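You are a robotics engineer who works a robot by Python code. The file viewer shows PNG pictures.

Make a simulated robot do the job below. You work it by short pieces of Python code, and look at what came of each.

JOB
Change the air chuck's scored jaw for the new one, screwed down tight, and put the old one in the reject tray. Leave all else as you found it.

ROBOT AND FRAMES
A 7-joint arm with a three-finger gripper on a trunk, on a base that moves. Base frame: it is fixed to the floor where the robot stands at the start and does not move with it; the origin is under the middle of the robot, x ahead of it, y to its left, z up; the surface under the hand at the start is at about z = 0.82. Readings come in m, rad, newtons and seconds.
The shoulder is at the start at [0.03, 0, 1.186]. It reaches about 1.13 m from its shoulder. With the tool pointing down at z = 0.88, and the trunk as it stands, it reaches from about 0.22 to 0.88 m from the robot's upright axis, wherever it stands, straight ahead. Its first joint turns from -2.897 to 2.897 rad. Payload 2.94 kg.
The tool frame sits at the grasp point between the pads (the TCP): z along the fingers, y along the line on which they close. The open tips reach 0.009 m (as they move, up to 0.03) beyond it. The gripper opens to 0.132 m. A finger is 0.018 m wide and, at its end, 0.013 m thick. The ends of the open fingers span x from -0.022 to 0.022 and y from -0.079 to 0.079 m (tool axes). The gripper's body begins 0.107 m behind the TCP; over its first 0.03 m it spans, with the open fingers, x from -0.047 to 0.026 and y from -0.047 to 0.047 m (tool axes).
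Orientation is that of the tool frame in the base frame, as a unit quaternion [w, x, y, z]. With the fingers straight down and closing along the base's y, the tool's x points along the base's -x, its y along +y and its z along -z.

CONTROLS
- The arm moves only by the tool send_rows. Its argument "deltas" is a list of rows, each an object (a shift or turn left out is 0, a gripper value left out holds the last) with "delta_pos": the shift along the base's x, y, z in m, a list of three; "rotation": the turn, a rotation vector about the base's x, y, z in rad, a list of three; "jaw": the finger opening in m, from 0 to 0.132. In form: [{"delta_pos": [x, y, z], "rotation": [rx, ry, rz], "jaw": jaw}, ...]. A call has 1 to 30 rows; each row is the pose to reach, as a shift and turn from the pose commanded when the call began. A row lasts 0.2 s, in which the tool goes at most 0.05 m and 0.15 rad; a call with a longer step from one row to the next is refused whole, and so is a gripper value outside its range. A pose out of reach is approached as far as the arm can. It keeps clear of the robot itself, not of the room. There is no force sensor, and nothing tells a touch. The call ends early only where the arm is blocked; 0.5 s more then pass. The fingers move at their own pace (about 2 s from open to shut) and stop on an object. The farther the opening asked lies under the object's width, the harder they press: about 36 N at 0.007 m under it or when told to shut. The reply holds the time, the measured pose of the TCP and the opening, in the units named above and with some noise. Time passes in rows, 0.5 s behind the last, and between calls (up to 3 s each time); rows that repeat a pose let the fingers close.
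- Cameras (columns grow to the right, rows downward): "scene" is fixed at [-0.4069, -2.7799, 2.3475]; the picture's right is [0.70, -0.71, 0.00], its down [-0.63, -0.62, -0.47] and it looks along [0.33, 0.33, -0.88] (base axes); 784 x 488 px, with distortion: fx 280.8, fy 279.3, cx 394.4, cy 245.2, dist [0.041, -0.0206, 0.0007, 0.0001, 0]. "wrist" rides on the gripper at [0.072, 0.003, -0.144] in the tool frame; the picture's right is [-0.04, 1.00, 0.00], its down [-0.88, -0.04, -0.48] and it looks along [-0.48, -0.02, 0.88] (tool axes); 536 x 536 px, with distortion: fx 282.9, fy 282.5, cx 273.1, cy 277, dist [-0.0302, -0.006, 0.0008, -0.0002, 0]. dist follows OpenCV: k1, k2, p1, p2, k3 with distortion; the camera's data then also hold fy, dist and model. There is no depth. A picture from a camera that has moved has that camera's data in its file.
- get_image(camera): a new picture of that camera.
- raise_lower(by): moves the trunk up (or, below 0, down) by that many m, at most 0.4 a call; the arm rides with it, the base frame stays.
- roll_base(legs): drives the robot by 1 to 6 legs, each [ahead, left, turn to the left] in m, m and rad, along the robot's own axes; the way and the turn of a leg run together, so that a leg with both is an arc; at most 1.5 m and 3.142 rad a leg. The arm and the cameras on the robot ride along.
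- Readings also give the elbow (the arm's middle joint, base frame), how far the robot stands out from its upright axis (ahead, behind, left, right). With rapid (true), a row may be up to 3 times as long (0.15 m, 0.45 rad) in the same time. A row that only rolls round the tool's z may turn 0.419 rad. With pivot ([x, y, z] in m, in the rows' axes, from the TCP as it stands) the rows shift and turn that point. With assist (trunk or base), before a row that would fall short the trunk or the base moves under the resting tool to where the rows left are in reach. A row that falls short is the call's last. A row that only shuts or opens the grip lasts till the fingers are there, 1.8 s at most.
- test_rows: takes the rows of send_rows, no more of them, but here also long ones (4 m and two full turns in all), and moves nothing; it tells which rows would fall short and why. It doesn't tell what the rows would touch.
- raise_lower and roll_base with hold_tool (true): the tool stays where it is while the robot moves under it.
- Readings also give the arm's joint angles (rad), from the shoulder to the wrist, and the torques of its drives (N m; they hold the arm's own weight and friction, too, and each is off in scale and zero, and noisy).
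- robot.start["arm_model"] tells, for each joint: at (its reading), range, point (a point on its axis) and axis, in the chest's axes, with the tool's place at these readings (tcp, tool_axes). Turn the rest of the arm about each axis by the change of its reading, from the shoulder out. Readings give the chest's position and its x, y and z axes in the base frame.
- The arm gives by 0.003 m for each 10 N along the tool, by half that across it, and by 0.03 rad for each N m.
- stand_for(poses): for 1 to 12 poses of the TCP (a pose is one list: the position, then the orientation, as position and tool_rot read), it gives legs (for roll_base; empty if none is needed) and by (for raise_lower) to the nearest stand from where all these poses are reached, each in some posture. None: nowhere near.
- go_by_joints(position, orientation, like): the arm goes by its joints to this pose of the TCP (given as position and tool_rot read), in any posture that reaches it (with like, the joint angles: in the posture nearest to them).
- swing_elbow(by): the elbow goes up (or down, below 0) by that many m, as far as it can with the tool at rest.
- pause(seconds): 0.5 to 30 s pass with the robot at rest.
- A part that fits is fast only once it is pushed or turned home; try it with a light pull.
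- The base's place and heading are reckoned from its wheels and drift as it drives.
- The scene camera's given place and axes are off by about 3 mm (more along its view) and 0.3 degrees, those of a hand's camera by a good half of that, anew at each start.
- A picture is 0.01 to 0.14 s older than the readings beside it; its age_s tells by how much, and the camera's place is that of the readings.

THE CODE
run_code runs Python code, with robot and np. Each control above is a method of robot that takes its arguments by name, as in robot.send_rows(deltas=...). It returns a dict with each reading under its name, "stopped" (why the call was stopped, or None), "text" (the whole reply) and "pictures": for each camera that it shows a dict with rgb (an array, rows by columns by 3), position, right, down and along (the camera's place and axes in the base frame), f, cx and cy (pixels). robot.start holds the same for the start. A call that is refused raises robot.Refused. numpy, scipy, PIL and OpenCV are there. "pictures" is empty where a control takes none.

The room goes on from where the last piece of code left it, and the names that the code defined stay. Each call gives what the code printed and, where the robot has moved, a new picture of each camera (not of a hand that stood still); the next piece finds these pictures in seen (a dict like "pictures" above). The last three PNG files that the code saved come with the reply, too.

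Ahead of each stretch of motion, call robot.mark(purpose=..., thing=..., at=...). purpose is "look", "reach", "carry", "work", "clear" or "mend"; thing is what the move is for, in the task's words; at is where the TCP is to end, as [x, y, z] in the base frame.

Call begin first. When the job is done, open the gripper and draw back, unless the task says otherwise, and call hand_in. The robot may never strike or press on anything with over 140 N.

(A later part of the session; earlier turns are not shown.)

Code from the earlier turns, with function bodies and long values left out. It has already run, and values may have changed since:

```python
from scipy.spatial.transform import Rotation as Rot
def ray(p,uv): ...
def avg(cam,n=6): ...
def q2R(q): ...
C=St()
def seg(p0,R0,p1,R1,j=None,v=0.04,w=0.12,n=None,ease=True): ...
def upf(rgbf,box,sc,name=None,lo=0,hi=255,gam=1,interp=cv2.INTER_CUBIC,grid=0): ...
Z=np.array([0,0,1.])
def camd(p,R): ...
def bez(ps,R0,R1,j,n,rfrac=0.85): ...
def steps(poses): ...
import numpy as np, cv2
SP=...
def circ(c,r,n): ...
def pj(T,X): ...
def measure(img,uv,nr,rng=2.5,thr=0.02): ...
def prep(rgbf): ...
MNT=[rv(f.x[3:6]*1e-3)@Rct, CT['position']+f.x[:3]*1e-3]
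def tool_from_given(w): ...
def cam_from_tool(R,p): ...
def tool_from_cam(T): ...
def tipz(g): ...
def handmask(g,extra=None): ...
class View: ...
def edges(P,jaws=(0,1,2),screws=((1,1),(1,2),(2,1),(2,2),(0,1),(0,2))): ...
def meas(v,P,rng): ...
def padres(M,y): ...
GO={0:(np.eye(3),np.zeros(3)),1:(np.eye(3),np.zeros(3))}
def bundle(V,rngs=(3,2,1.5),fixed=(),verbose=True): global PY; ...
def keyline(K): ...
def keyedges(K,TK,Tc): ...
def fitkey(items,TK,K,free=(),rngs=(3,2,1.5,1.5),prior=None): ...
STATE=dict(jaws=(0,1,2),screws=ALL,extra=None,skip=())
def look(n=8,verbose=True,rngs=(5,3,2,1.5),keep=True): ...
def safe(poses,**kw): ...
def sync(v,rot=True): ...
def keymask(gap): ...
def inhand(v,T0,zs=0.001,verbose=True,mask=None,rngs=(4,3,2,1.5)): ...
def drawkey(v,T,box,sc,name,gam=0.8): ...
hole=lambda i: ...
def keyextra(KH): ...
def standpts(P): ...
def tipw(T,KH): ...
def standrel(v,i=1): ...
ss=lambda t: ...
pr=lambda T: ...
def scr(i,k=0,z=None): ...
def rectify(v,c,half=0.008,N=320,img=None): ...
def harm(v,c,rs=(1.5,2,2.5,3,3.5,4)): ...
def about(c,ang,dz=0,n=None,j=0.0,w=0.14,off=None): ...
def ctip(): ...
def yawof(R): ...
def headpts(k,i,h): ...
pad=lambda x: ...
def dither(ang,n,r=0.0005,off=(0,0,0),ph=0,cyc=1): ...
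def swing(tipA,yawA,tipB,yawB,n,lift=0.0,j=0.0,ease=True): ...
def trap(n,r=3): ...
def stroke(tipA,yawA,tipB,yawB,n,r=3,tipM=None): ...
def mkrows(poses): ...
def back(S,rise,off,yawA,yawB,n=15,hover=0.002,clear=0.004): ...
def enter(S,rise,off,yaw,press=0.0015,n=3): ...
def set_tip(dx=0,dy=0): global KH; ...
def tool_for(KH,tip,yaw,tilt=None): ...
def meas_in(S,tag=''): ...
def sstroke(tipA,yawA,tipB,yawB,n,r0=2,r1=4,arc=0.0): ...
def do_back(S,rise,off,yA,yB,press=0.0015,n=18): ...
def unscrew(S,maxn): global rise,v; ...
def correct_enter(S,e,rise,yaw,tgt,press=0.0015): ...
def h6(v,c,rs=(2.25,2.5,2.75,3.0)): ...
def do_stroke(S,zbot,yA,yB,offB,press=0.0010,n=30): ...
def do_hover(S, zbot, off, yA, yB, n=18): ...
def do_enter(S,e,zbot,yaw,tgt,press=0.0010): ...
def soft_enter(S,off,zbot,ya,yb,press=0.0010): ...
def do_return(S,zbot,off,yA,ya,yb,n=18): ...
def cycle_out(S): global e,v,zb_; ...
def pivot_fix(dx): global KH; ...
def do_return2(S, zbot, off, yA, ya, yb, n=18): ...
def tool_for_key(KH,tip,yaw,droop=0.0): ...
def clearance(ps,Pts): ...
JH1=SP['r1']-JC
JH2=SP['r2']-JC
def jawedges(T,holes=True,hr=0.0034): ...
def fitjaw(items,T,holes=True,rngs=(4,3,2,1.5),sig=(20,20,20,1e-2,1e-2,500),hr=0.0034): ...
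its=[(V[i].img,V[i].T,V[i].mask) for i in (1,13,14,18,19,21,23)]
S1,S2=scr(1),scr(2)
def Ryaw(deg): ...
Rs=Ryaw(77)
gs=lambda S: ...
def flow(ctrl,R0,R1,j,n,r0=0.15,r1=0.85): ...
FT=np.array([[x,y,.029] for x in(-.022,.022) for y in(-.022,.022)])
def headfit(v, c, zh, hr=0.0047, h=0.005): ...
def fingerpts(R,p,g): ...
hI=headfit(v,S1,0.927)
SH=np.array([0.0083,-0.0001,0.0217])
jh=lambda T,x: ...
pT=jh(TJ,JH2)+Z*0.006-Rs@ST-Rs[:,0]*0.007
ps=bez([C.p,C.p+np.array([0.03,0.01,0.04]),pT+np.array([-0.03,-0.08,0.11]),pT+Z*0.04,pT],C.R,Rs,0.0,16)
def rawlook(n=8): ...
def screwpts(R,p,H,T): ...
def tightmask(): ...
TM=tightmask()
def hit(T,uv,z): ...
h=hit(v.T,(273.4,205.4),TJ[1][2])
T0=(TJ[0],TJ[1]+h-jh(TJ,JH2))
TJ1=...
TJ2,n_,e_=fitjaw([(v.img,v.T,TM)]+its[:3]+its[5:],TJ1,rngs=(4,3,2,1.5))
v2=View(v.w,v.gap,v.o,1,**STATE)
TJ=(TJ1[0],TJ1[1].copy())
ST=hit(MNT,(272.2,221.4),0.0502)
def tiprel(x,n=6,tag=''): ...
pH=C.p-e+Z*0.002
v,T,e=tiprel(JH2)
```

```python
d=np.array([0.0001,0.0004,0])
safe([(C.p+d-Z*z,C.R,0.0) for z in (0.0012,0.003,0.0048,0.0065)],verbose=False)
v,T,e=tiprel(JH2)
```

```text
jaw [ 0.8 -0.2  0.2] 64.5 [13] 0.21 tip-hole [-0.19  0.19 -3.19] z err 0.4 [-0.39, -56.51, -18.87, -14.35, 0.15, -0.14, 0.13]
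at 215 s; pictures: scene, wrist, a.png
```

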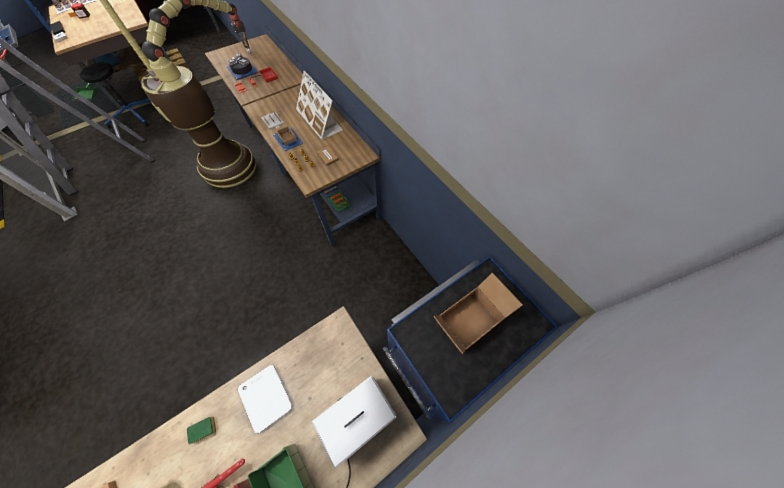

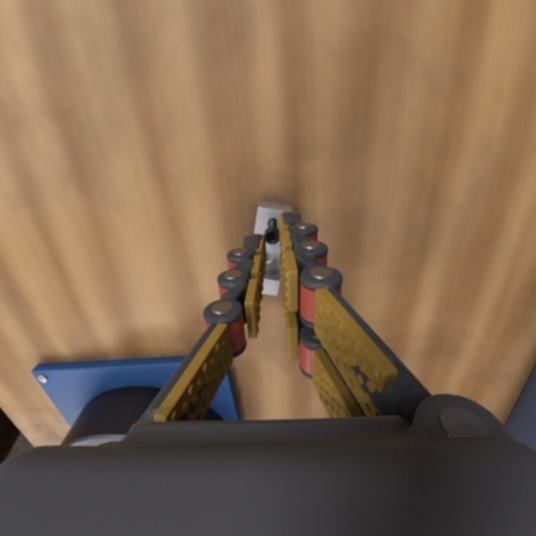

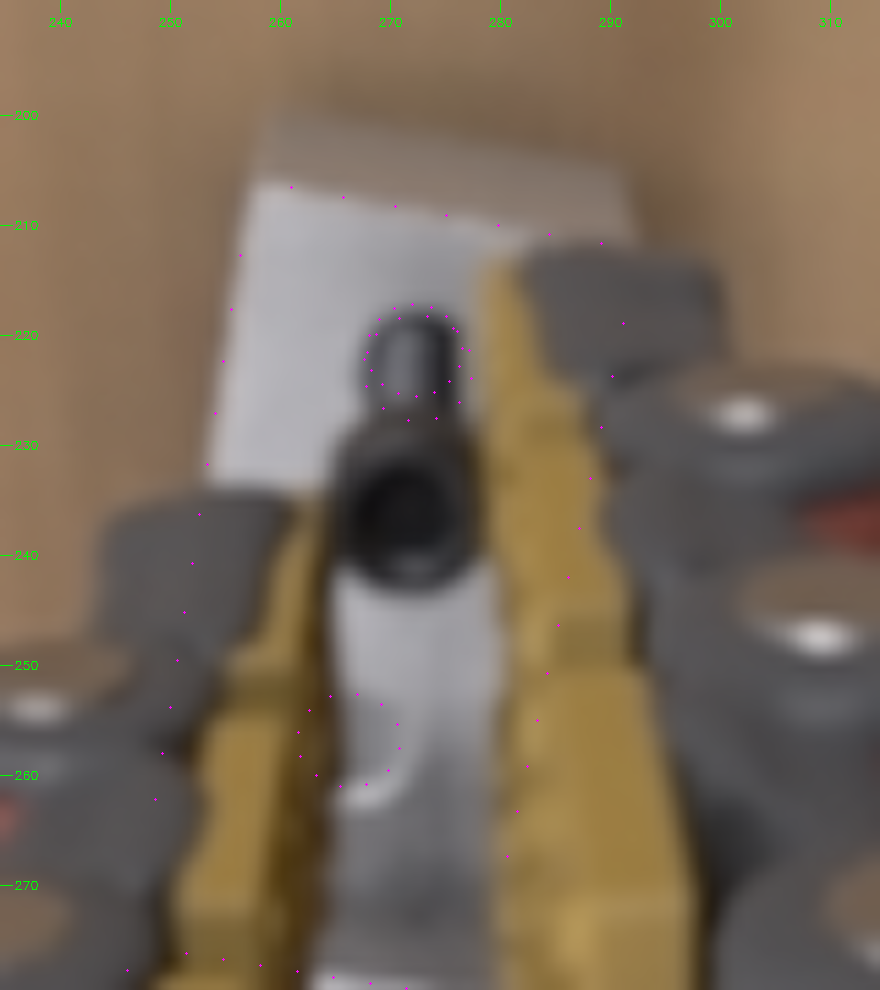

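```python
safe(seg(C.p,C.R,C.p-Z*0.011+Rs[:,0]*0.0003,C.R,0.0,n=3))
robot.mark(purpose='clear',thing="scored jaw's outer screw",at=list(C.p+Z*0.05))
safe([(C.p,C.R,0.017)])
v=rawlook(6); vrel=v
upf(v.w['rgbf'],(235,190,315,290),10,'a.png',gam=0.8,grid=10);
```

```text
t 216.3 pos [0.6946 0.1995 0.8745] err mm [ 1.1  0.5 -0.7] rot mrad [-4.  2.  4.] gap 0.0094 
   q [-0.264, 0.89, 0.347, 0.929, -0.003, 0.972, 2.058] tq [-0.33, -56.7, -19.19, -14.68, 0.14, -0.07, 0.12]
t 217.1 pos [0.6949 0.1998 0.8745] err mm [ 1.4  0.8 -0.7] rot mrad [-5.  3.  4.] gap 0.0176 
   q [-0.265, 0.892, 0.346, 0.927, -0.003, 0.976, 2.058] tq [-0.77, -56.56, -18.8, -14.17, 0.05, -0.18, 0.21]
at 217 s; pictures: scene, wrist, a.png
```

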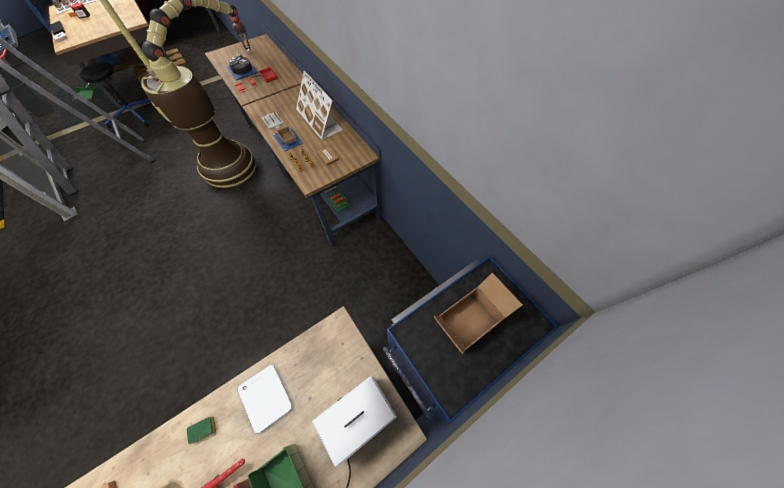

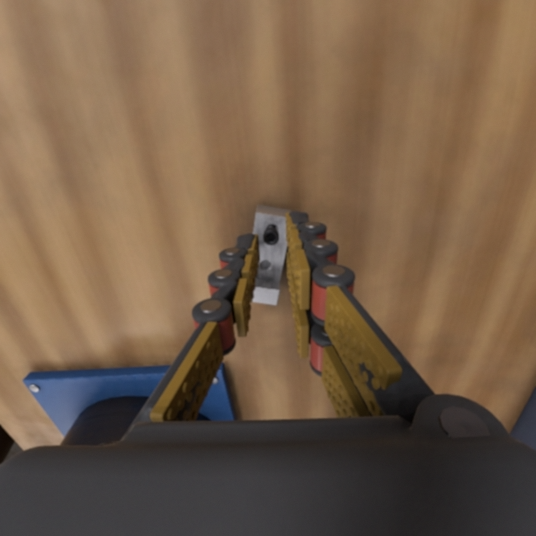

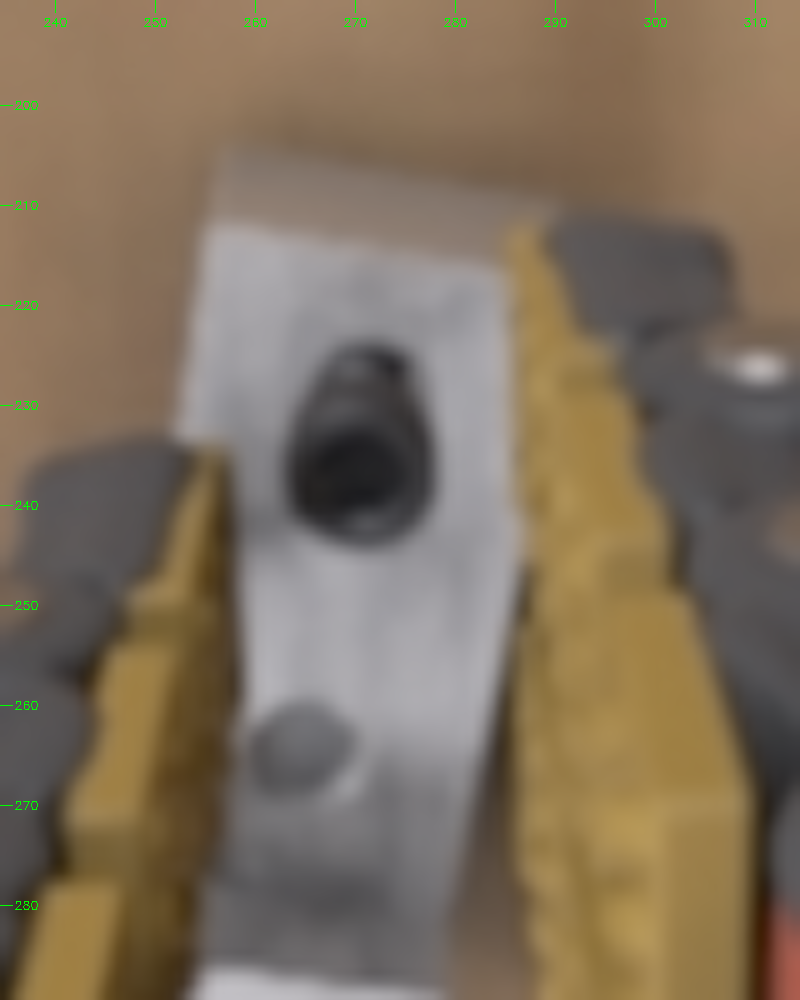

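```python
Rs2=Ryaw(77.8)
gI=np.r_[(hI-Rs2@np.array([0.008,0,0]))[:2],0.9490]
pre=gI+Z*0.0135
robot.mark(purpose='reach',thing="scored jaw's inner screw",at=list(gI))
ps=bez([C.p,C.p+Z*0.07,C.p+np.array([-0.03,-0.05,0.14]),pre+np.array([0.02,0.02,0.045]),pre+Z*0.02,pre],C.R,Rs2,0.016,17)
print(steps(ps),clearance(ps,FT))
safe(ps)
v=look(8)
hI=headfit(v,S1,0.927); print((hI-S1)*1e3,'head in tool',v.tool[0].T@(hI-v.tool[1])*1e3)
v.draw(SP,(215,170,335,290),9,'a.png',pts=np.vstack([fingerpts(Rs2,gI+Z*0.010,0.016)]),gam=0.7)
```

```text
(np.float64(0.04761025050358281), np.float64(0.0014449947205476417)) [4, 14, 29, 47, 67, 86, 102, 112, 33, 33, 30, 24, 17, 11, 7, 4, 3]
t 221.5 pos [ 0.5089 -0.0584  0.9623] err mm [-1.8  0.8 -0.2] rot mrad [-6.  1.  0.] gap 0.016 
   q [0.105, 0.251, 0.571, 1.574, -0.005, 0.742, 1.682] tq [-0.58, -37.31, -16.29, -12.44, 0.05, -0.08, 0.17]
fit (353, 0.173) tool-cmd mm [-0.5 -1.2  0.5] mrad [-1. -1. -0.] | tool-given [ 0.3  0.1 -0.7] [1. 1. 1.]
[ 0.0662 -0.1013  3.8   ] head in tool [ 9.4187  0.1915 35.971 ]
at 222 s; pictures: scene, wrist, a.png
```

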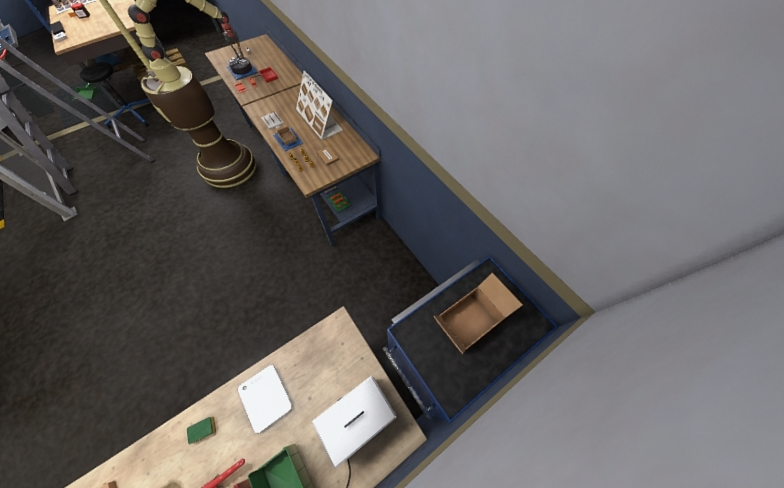

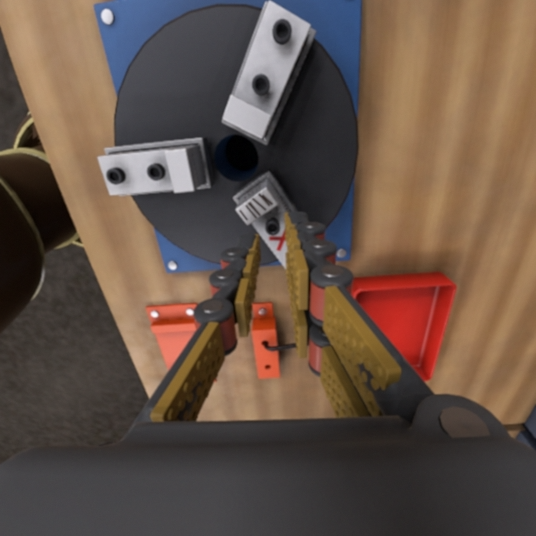

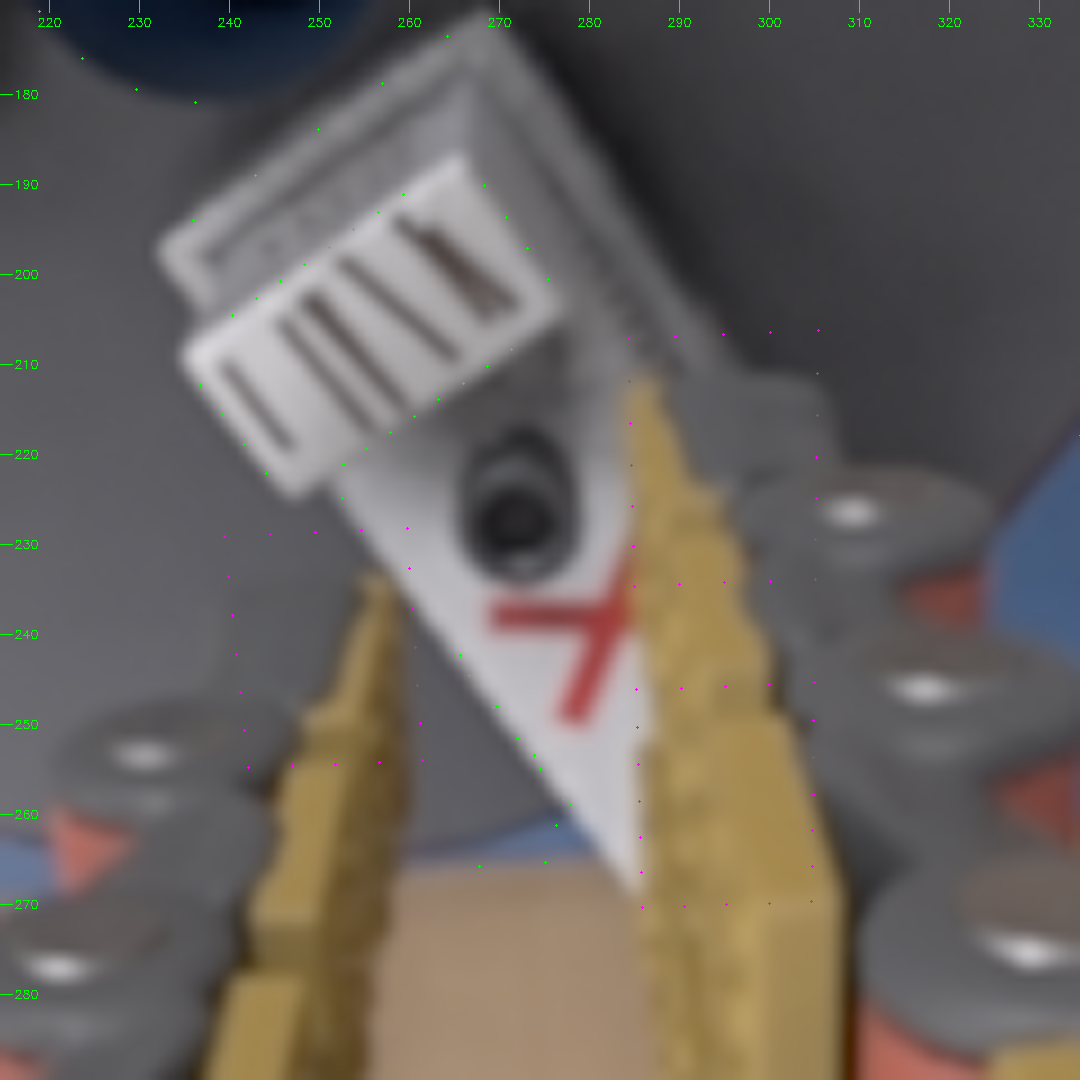

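```python
d=Rs2[:,0]*0.0018+Rs2[:,1]*0.0002
g=C.p+d; g[2]=0.9485
safe([(np.r_[g[:2],z],Rs2,0.016) for z in (C.p[2]-0.002,C.p[2]-0.006,C.p[2]-0.011,g[2])])
v=look(6,keep=False); ht=v.tool[0].T@(hI-v.tool[1]); print('head in tool',ht*1e3)
v.draw(SP,(215,180,335,280),9,'a.png',gam=0.7)
```

```text
t 222.6 pos [ 0.5124 -0.0574  0.9489] err mm [1.1 0.1 0.4] rot mrad [-6.  1.  0.] gap 0.016 
   q [0.101, 0.271, 0.581, 1.567, -0.005, 0.719, 1.686] tq [-0.36, -38.78, -16.19, -11.99, 0.12, -0.18, 0.17]
fit (336, 0.178) tool-cmd mm [ 0.4 -1.   0.6] mrad [-1. -0. -0.] | tool-given [-0.7 -1.3  0.3] [3. 2. 2.]
head in tool [ 7.1769 -0.8218 22.1133]
at 223 s; pictures: scene, wrist, a.png
```

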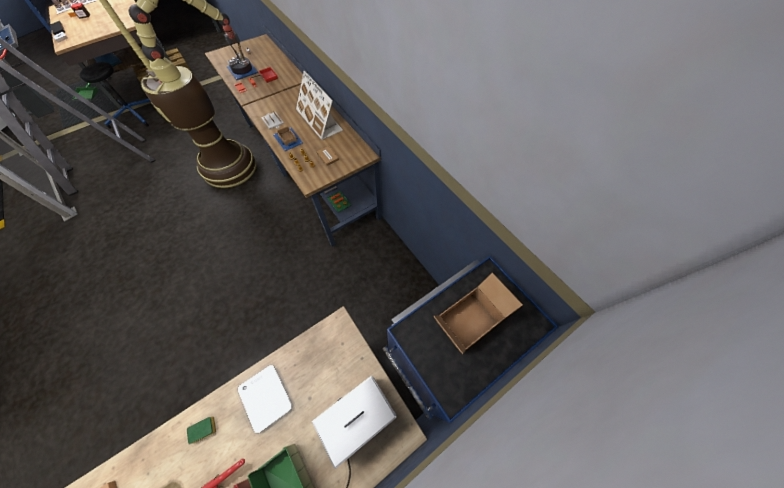

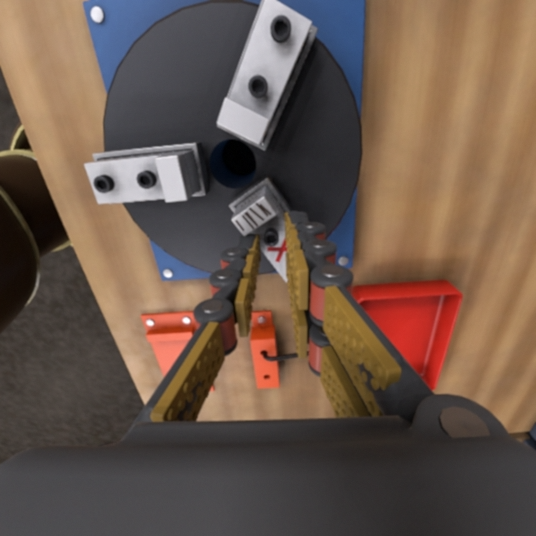

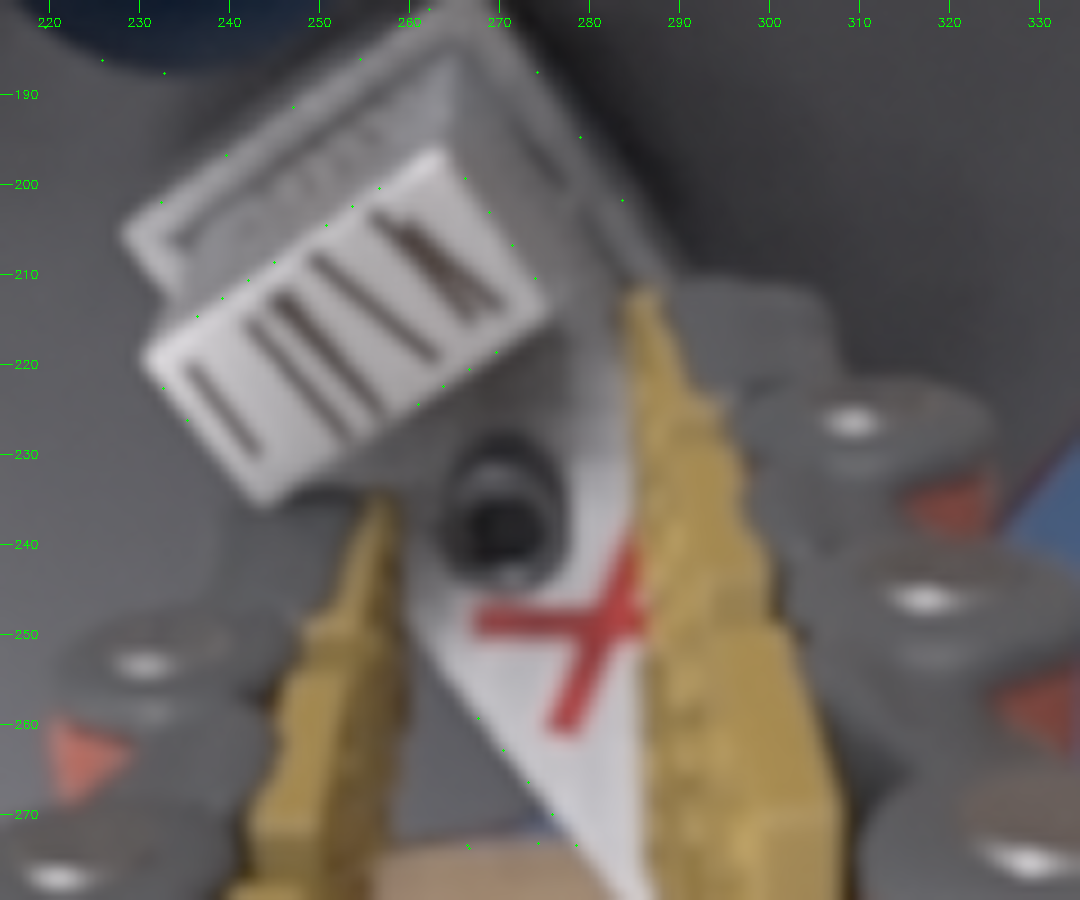

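```python
g=C.p-Rs2[:,1]*0.0005-Rs2[:,0]*0.0003
safe([(g,Rs2,0.016),(g,Rs2,0.0)])
vg=look(5,keep=False); SH=vg.tool[0].T@(hI-vg.tool[1]); print('head in tool',SH*1e3)
robot.mark(purpose='carry',thing="scored jaw's inner screw",at=list(g+Z*0.035))
o=safe(seg(C.p,C.R,g+Z*0.003,Rs2,0.0,n=2))
if o['joint torques'][1]>-41 and 0.009<o['finger_gap']<0.0102:
    safe(seg(C.p,C.R,C.p+Z*0.034,Rs2,0.0,n=6))
v=look(10,keep=False)
v.draw(SP,(235,185,315,265),13,'a.png',gam=0.7)
```

```text
t 223.9 pos [ 0.5109 -0.0561  0.9489] err mm [0.1 1.5 0.4] rot mrad [-6.  1.  3.] gap 0.0098 
   q [0.099, 0.269, 0.581, 1.569, -0.007, 0.719, 1.684] tq [-0.76, -37.62, -16.5, -12.46, 0.1, -0.11, 0.16]
fit (321, 0.181) tool-cmd mm [ 0.1 -0.   0.7] mrad [-2.  1.  5.] | tool-given [-0.1 -0.9 -1.4] [ 3. -0.  2.]
head in tool [ 6.6389  0.2573 22.1833]
t 224.5 pos [ 0.5113 -0.0575  0.9494] err mm [ 0.5  0.1 -2.1] rot mrad [-6.  1.  3.] gap 0.0098 
   q [0.099, 0.269, 0.579, 1.567, -0.007, 0.723, 1.682] tq [-0.13, -37.7, -16.43, -12.06, 0.06, 0.04, 0.19]
t 226.0 pos [ 0.5115 -0.0569  0.9865] err mm [0.7 0.7 1. ] rot mrad [-6.  1.  3.] gap 0.0098 
   q [0.098, 0.227, 0.55, 1.574, -0.007, 0.785, 1.684] tq [-0.55, -35.64, -16.33, -13.11, 0.14, 0.01, 0.13]
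fit (353, 0.184) tool-cmd mm [0.3 0.1 0.8] mrad [-2.  1.  5.] | tool-given [-0.7 -0.5 -1.9] [ 4. -1.  2.]
at 226 s; pictures: scene, wrist, a.png
```

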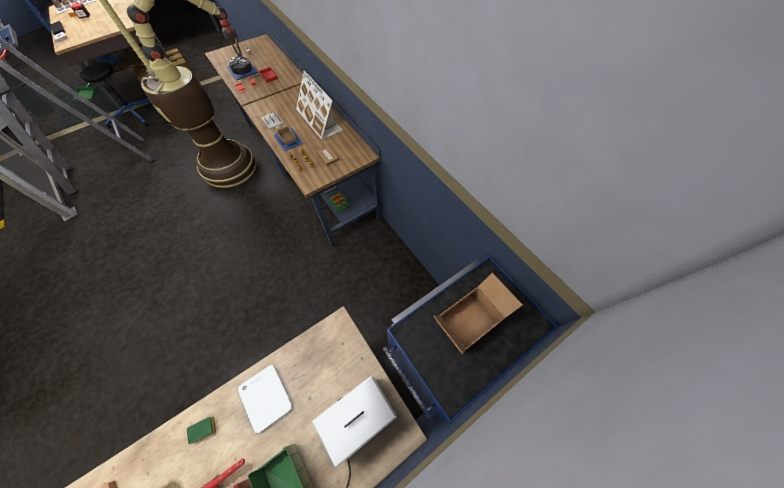

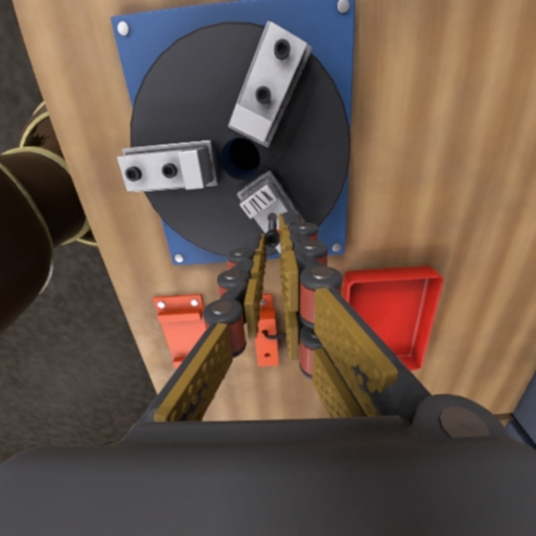

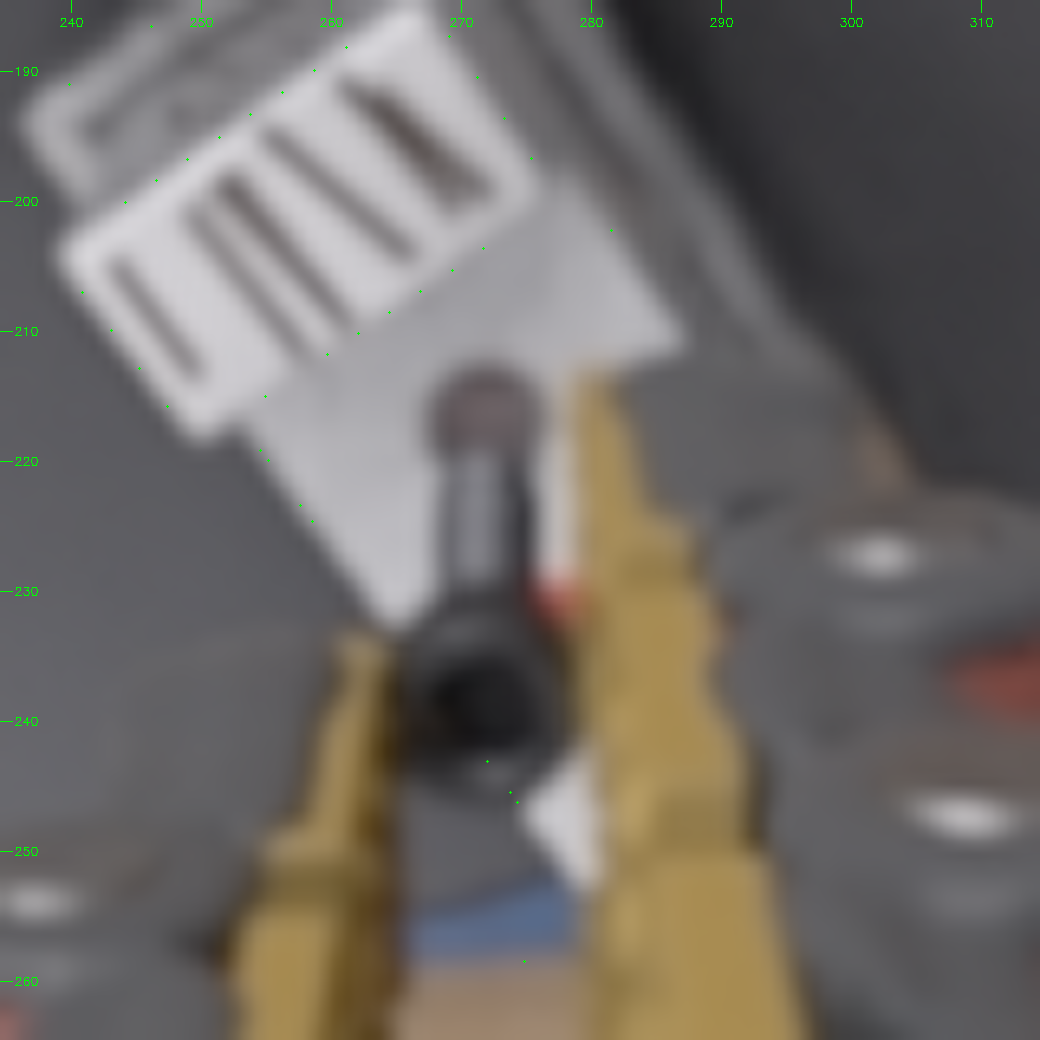

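```python
ST=SH+np.array([0.0003,0,0.030])
pT=jh(TJ,JH1)+Z*0.022-Rs2@ST+np.array([-0.0008,-0.0008,0])
robot.mark(purpose='carry',thing="scored jaw's inner screw",at=list(pT-Z*0.031))
ps=bez([C.p,C.p+np.array([0.02,0.01,0.045]),pT+np.array([-0.03,-0.08,0.10]),pT+Z*0.04,pT],C.R,Rs2,0.0,15)
print(steps(ps),clearance(ps,np.array([ST])))
safe(ps)
v,T,e=tiprel(JH1,10)
v.draw(SP,(245,170,305,260),12,'a.png',pts=np.vstack([jawedges(T)[0],v.tool[1]+circ(ST,0.003,16)[0]@v.tool[0].T]),gam=0.8);
```

```text
(np.float64(0.04347071115420026), np.float64(0.0)) [5, 11, 18, 23, 26, 24, 102, 90, 76, 61, 46, 33, 23, 17, 15]
t 229.5 pos [0.6834 0.1793 0.9119] err mm [ 0.2  1.9 -1.6] rot mrad [-7.  2.  3.] gap 0.0098 
   q [-0.241, 0.792, 0.367, 0.998, -0.005, 0.983, 2.021] tq [-0.55, -53.51, -18.99, -14.95, 0.13, 0.09, 0.13]
 jaw [-0.3  0.1  0.7] 64.8 [29] 0.17 tip-hole [-0.24 -0.22 20.  ] z err -1.2 [-0.55, -53.51, -18.99, -14.95, 0.13, 0.09, 0.13]
at 229 s; pictures: scene, wrist, a.png
```

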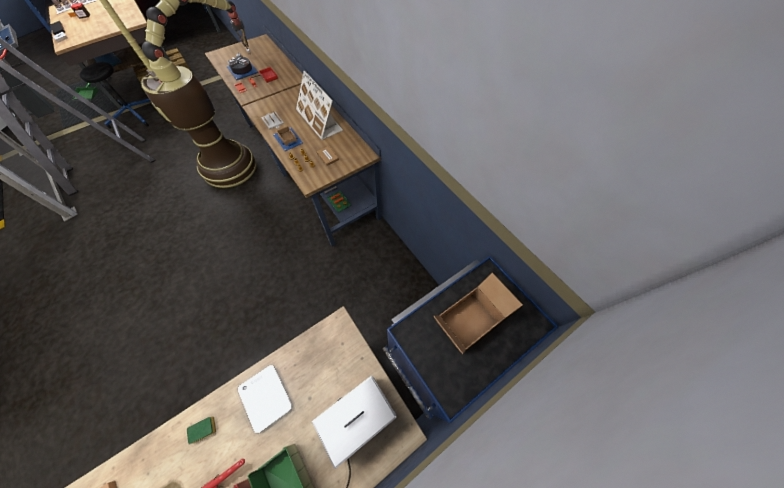

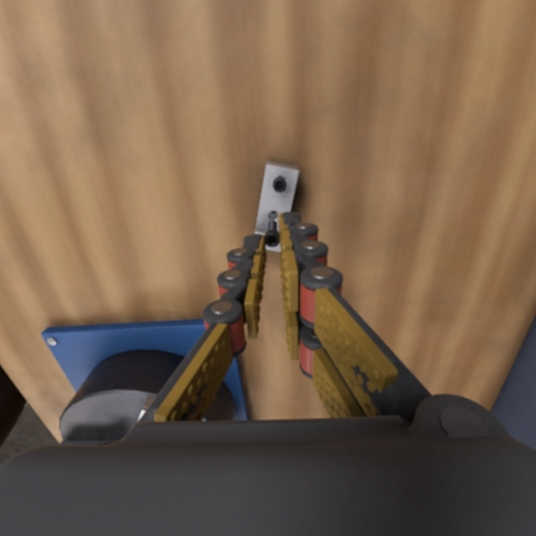

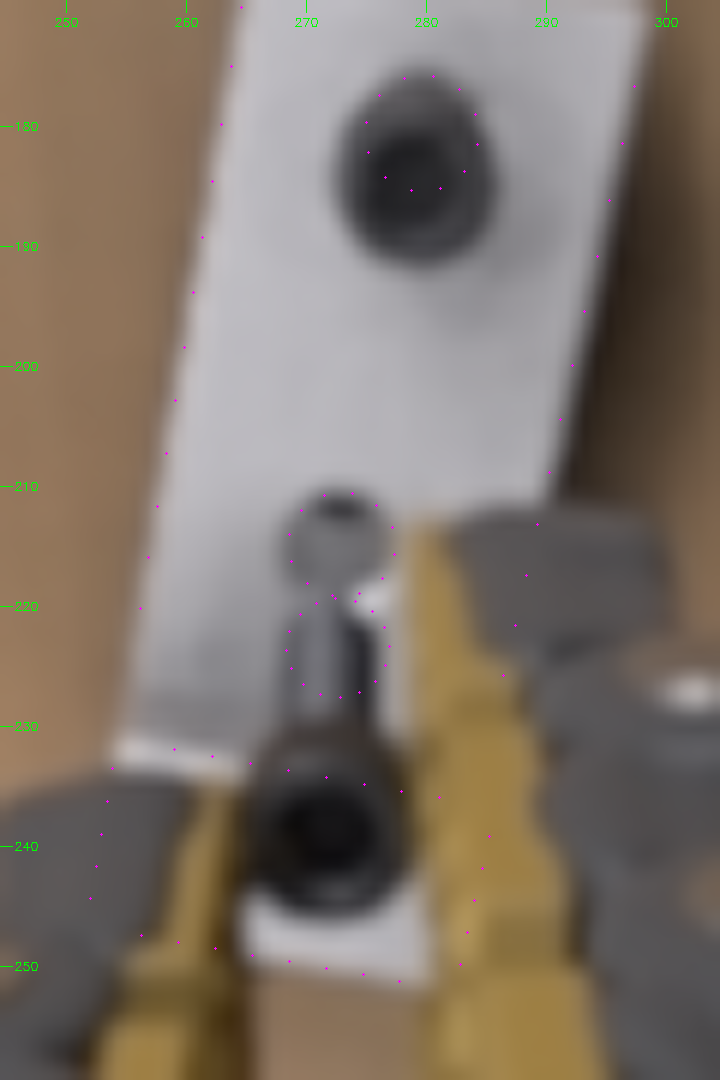

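```python
ST=ST+np.array([-0.0001,-0.00035,0])
e=v.tool[1]+v.tool[0]@ST-jh(T,JH1)
safe(seg(C.p,C.R,C.p-e+Z*0.002,C.R,0.0,n=4),verbose=False)
v,T,e=tiprel(JH1)
d=-np.r_[e[:2],0]*0.8
safe([(C.p+d-Z*z,C.R,0.0) for z in np.linspace(0.001,e[2]+0.004,4)],verbose=False)
v,T,e=tiprel(JH1)
```

```text
jaw [-0.9 -0.1  0.4] 64.8 [27] 0.2 tip-hole [ 0.38 -0.46  2.48] z err -1.1 [-0.69, -53.5, -19.12, -14.86, 0.13, 0.07, 0.18]
 jaw [-0.2  0.2  0.8] 64.8 [26] 0.15 tip-hole [-0.59  0.12 -3.3 ] z err -0.0 [-1.28, -55.1, -18.58, -14.53, -0.04, -0.16, 0.24]
at 232 s; pictures: scene, wrist, a.png
```

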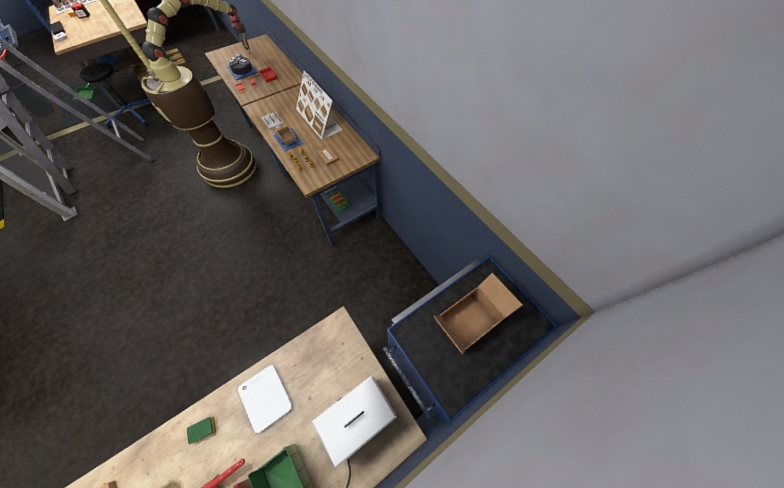

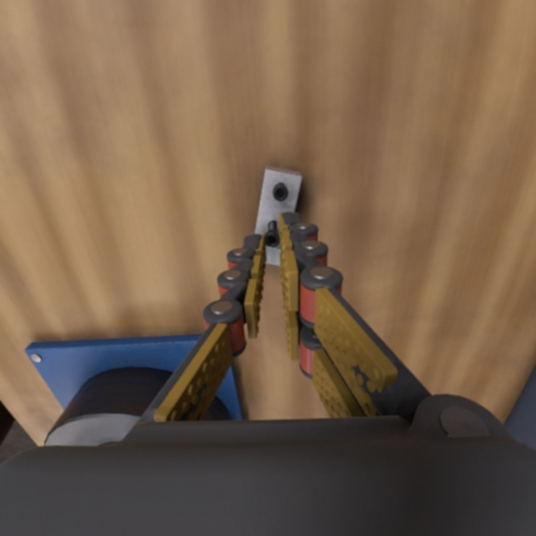

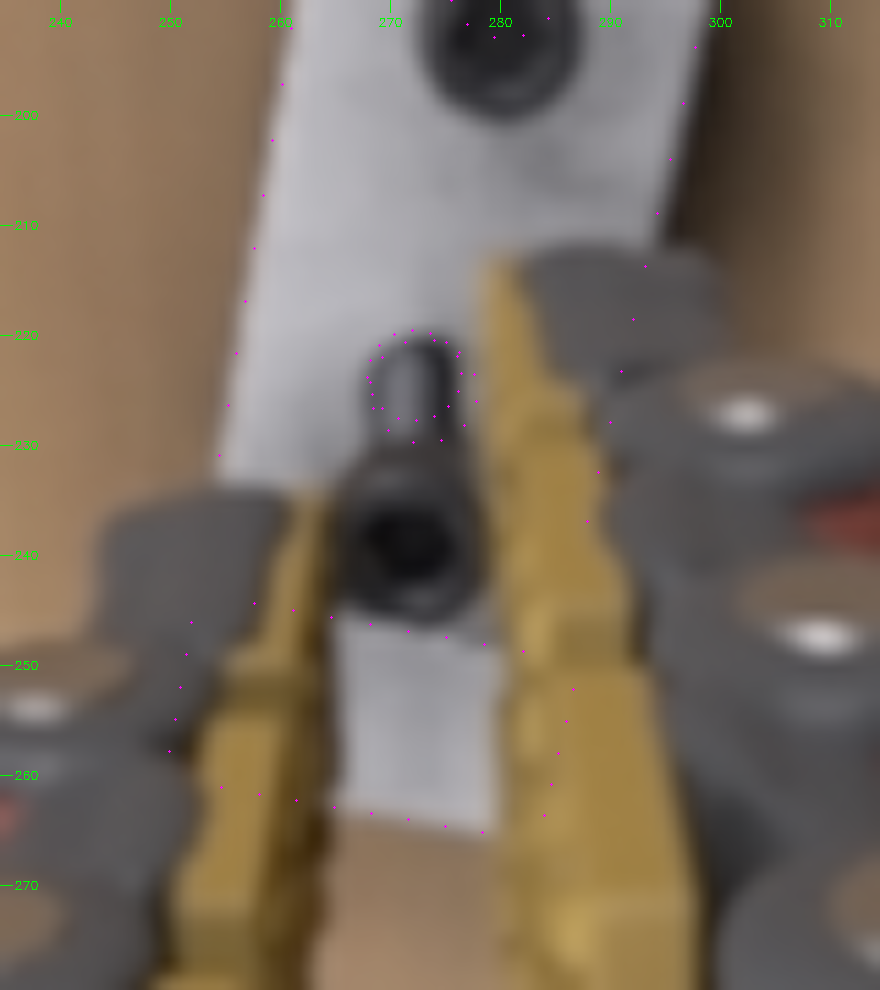

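```python
safe(seg(C.p,C.R,C.p-Z*0.0062+np.array([0.0003,0,0]),C.R,0.0,n=2),verbose=False)
robot.mark(purpose='clear',thing="scored jaw's inner screw",at=list(C.p+Z*0.05))
safe([(C.p,C.R,0.017)])
v=rawlook(6)
upf(v.w['rgbf'],(235,170,315,280),10,'a.png',gam=0.8,grid=10);
m=TM.copy(); 
T,n_,e_=fitjaw([(v.img,v.T,handmask(0.017))],TJ,rngs=(4,3,2,1.5),sig=(5,5,0.7,1e-2,1e-2,30),holes=False); print(T[1],yawof(T[0]),n_)
```

```text
t 233.7 pos [0.6843 0.1794 0.8821] err mm [ 0.5  1.3 -0.7] rot mrad [-7.  2.  5.] gap 0.0171 
   q [-0.241, 0.831, 0.375, 0.983, -0.007, 0.949, 2.023] tq [-0.86, -54.01, -18.92, -14.56, 0.01, 0.01, 0.15]
[0.6873 0.1903 0.8395] 65.02580372129795 [29]
at 234 s; pictures: scene, wrist, a.png
```

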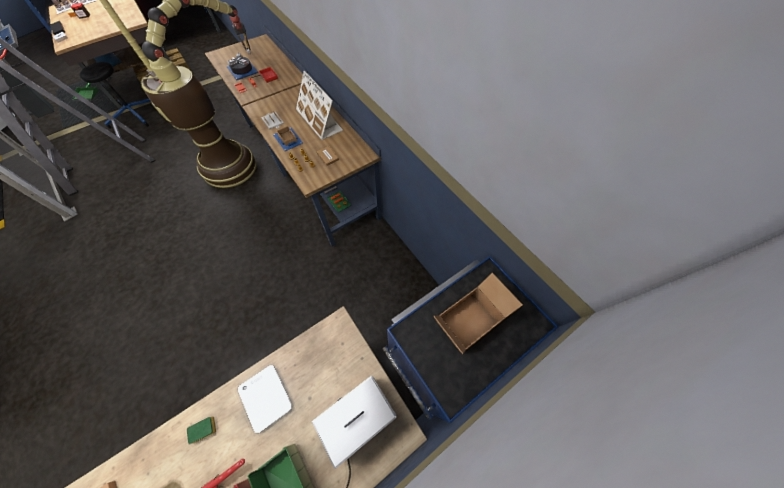

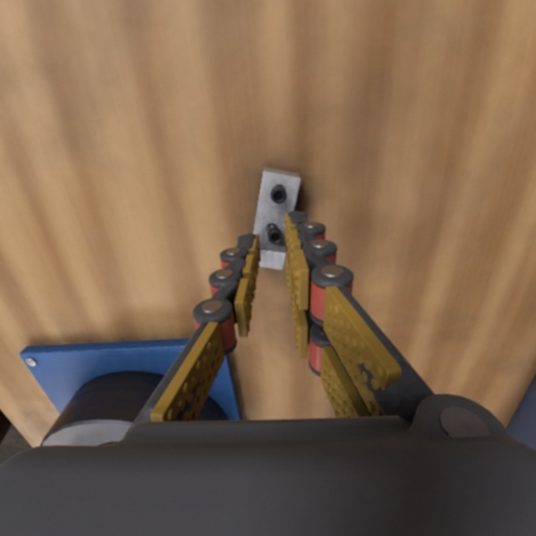

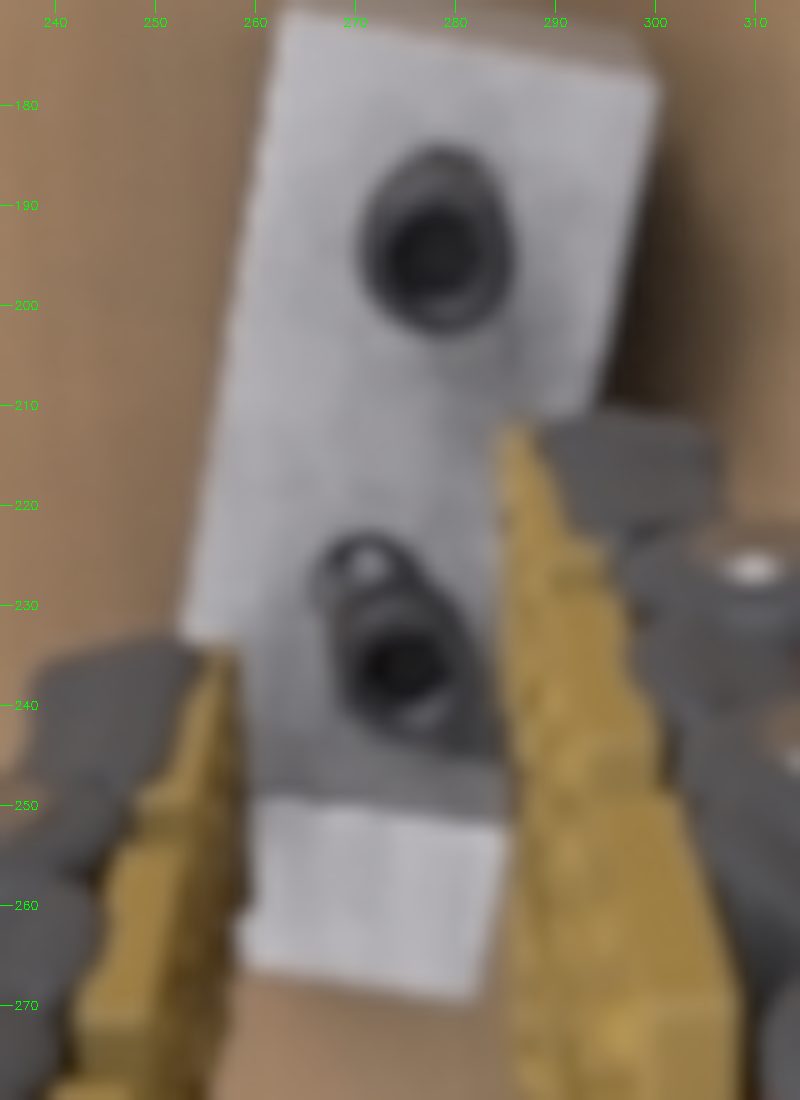

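```python
v=rawlook(10)
T,n_,e_=fitjaw([(v.img,v.T,handmask(0.017))],TJ,rngs=(4,3,2,1.5),sig=(5,5,0.7,1e-2,1e-2,30),holes=False)
for nm,x,uv in (('outer',JH2,(278.5,195.2)),('inner',JH1,(275.5,236.5))):
    print(nm,'hole px',pj(v.T,jh(T,x)))
    for h in (0.009,0.012,0.015,0.018,0.021):
        print('  h',h,(v.tool[0].T@(hit(v.T,uv,T[1][2]+h)-jh(T,x))*1e3).round(1))
v.draw(SP,(255,212,295,255),24,'a.png',pts=np.vstack([jawedges(T)[0]]),gam=0.6);
```

```text
outer hole px [[278.7341 189.7718]]
  h 0.009 [-1.4 -0.3 -9. ]
  h 0.012 [ -0.8  -0.3 -12. ]
  h 0.015 [ -0.1  -0.4 -15. ]
  h 0.018 [  0.6  -0.4 -18. ]
  h 0.021 [  1.2  -0.4 -21. ]
inner hole px [[271.3722 228.0009]]
  h 0.009 [-2.9  2.6 -9. ]
  h 0.012 [ -1.7   2.7 -12. ]
  h 0.015 [ -0.6   2.7 -15. ]
  h 0.018 [  0.5   2.7 -18. ]
  h 0.021 [  1.6   2.8 -21. ]
at 234 s; pictures: a.png
```

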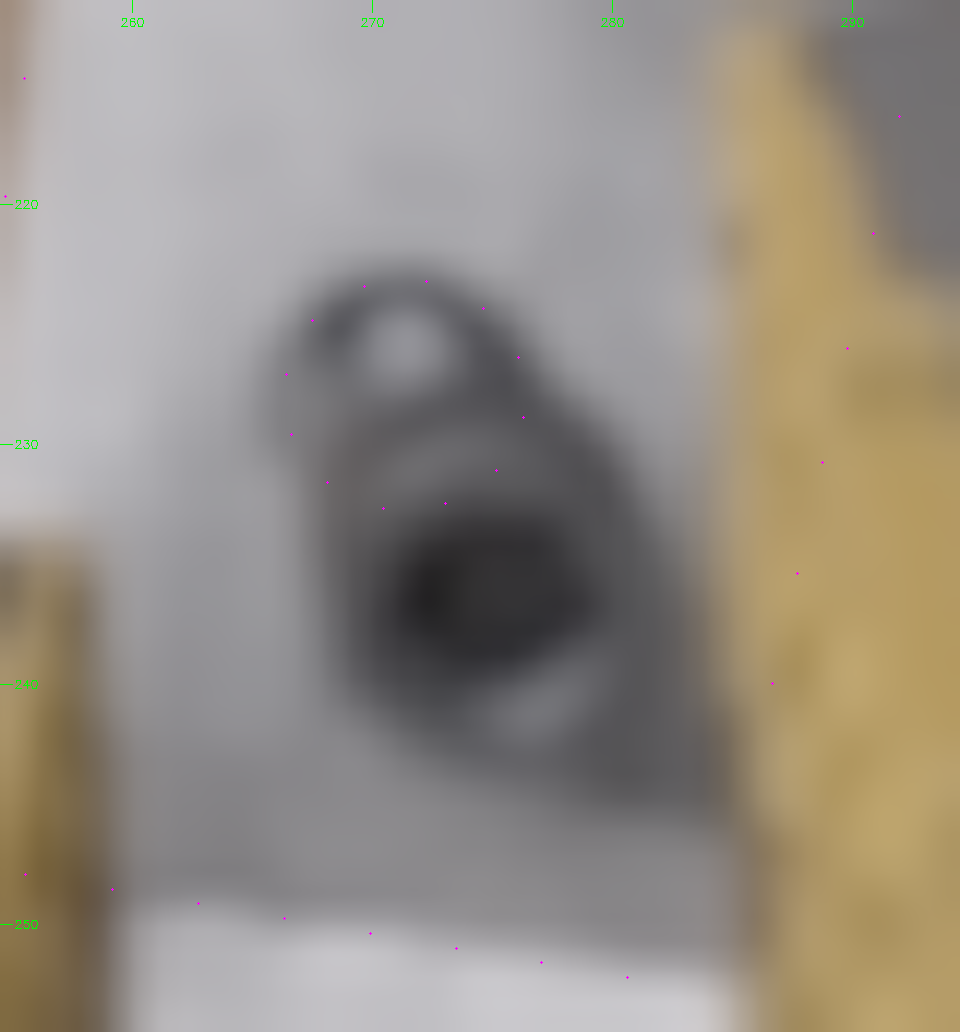

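```python
robot.mark(purpose='mend',thing="scored jaw's inner screw",at=list(C.p))
print('hole in tool',v.tool[0].T@(jh(T,JH1)-v.tool[1])*1e3)
safe([(C.p,C.R,0.0115)])
v=rawlook(8)
T,n_,e_=fitjaw([(v.img,v.T,TM)],TJ,rngs=(4,3,2,1.5),sig=(5,5,0.7,1e-2,1e-2,30),holes=False)
v.draw(SP,(255,180,295,255),14,'a.png',pts=np.vstack([jawedges(T)[0]]),gam=0.6);
```

```text
hole in tool [ 6.6679 -0.5995 43.3584]
t 234.0 pos [0.6841 0.179  0.8821] err mm [ 0.3  0.9 -0.7] rot mrad [-8.  4.  5.] gap 0.0116 
   q [-0.241, 0.831, 0.375, 0.983, -0.007, 0.951, 2.023] tq [-0.32, -54.93, -18.9, -14.0, -0.01, -0.03, 0.2]
at 234 s; pictures: scene, wrist, a.png
```

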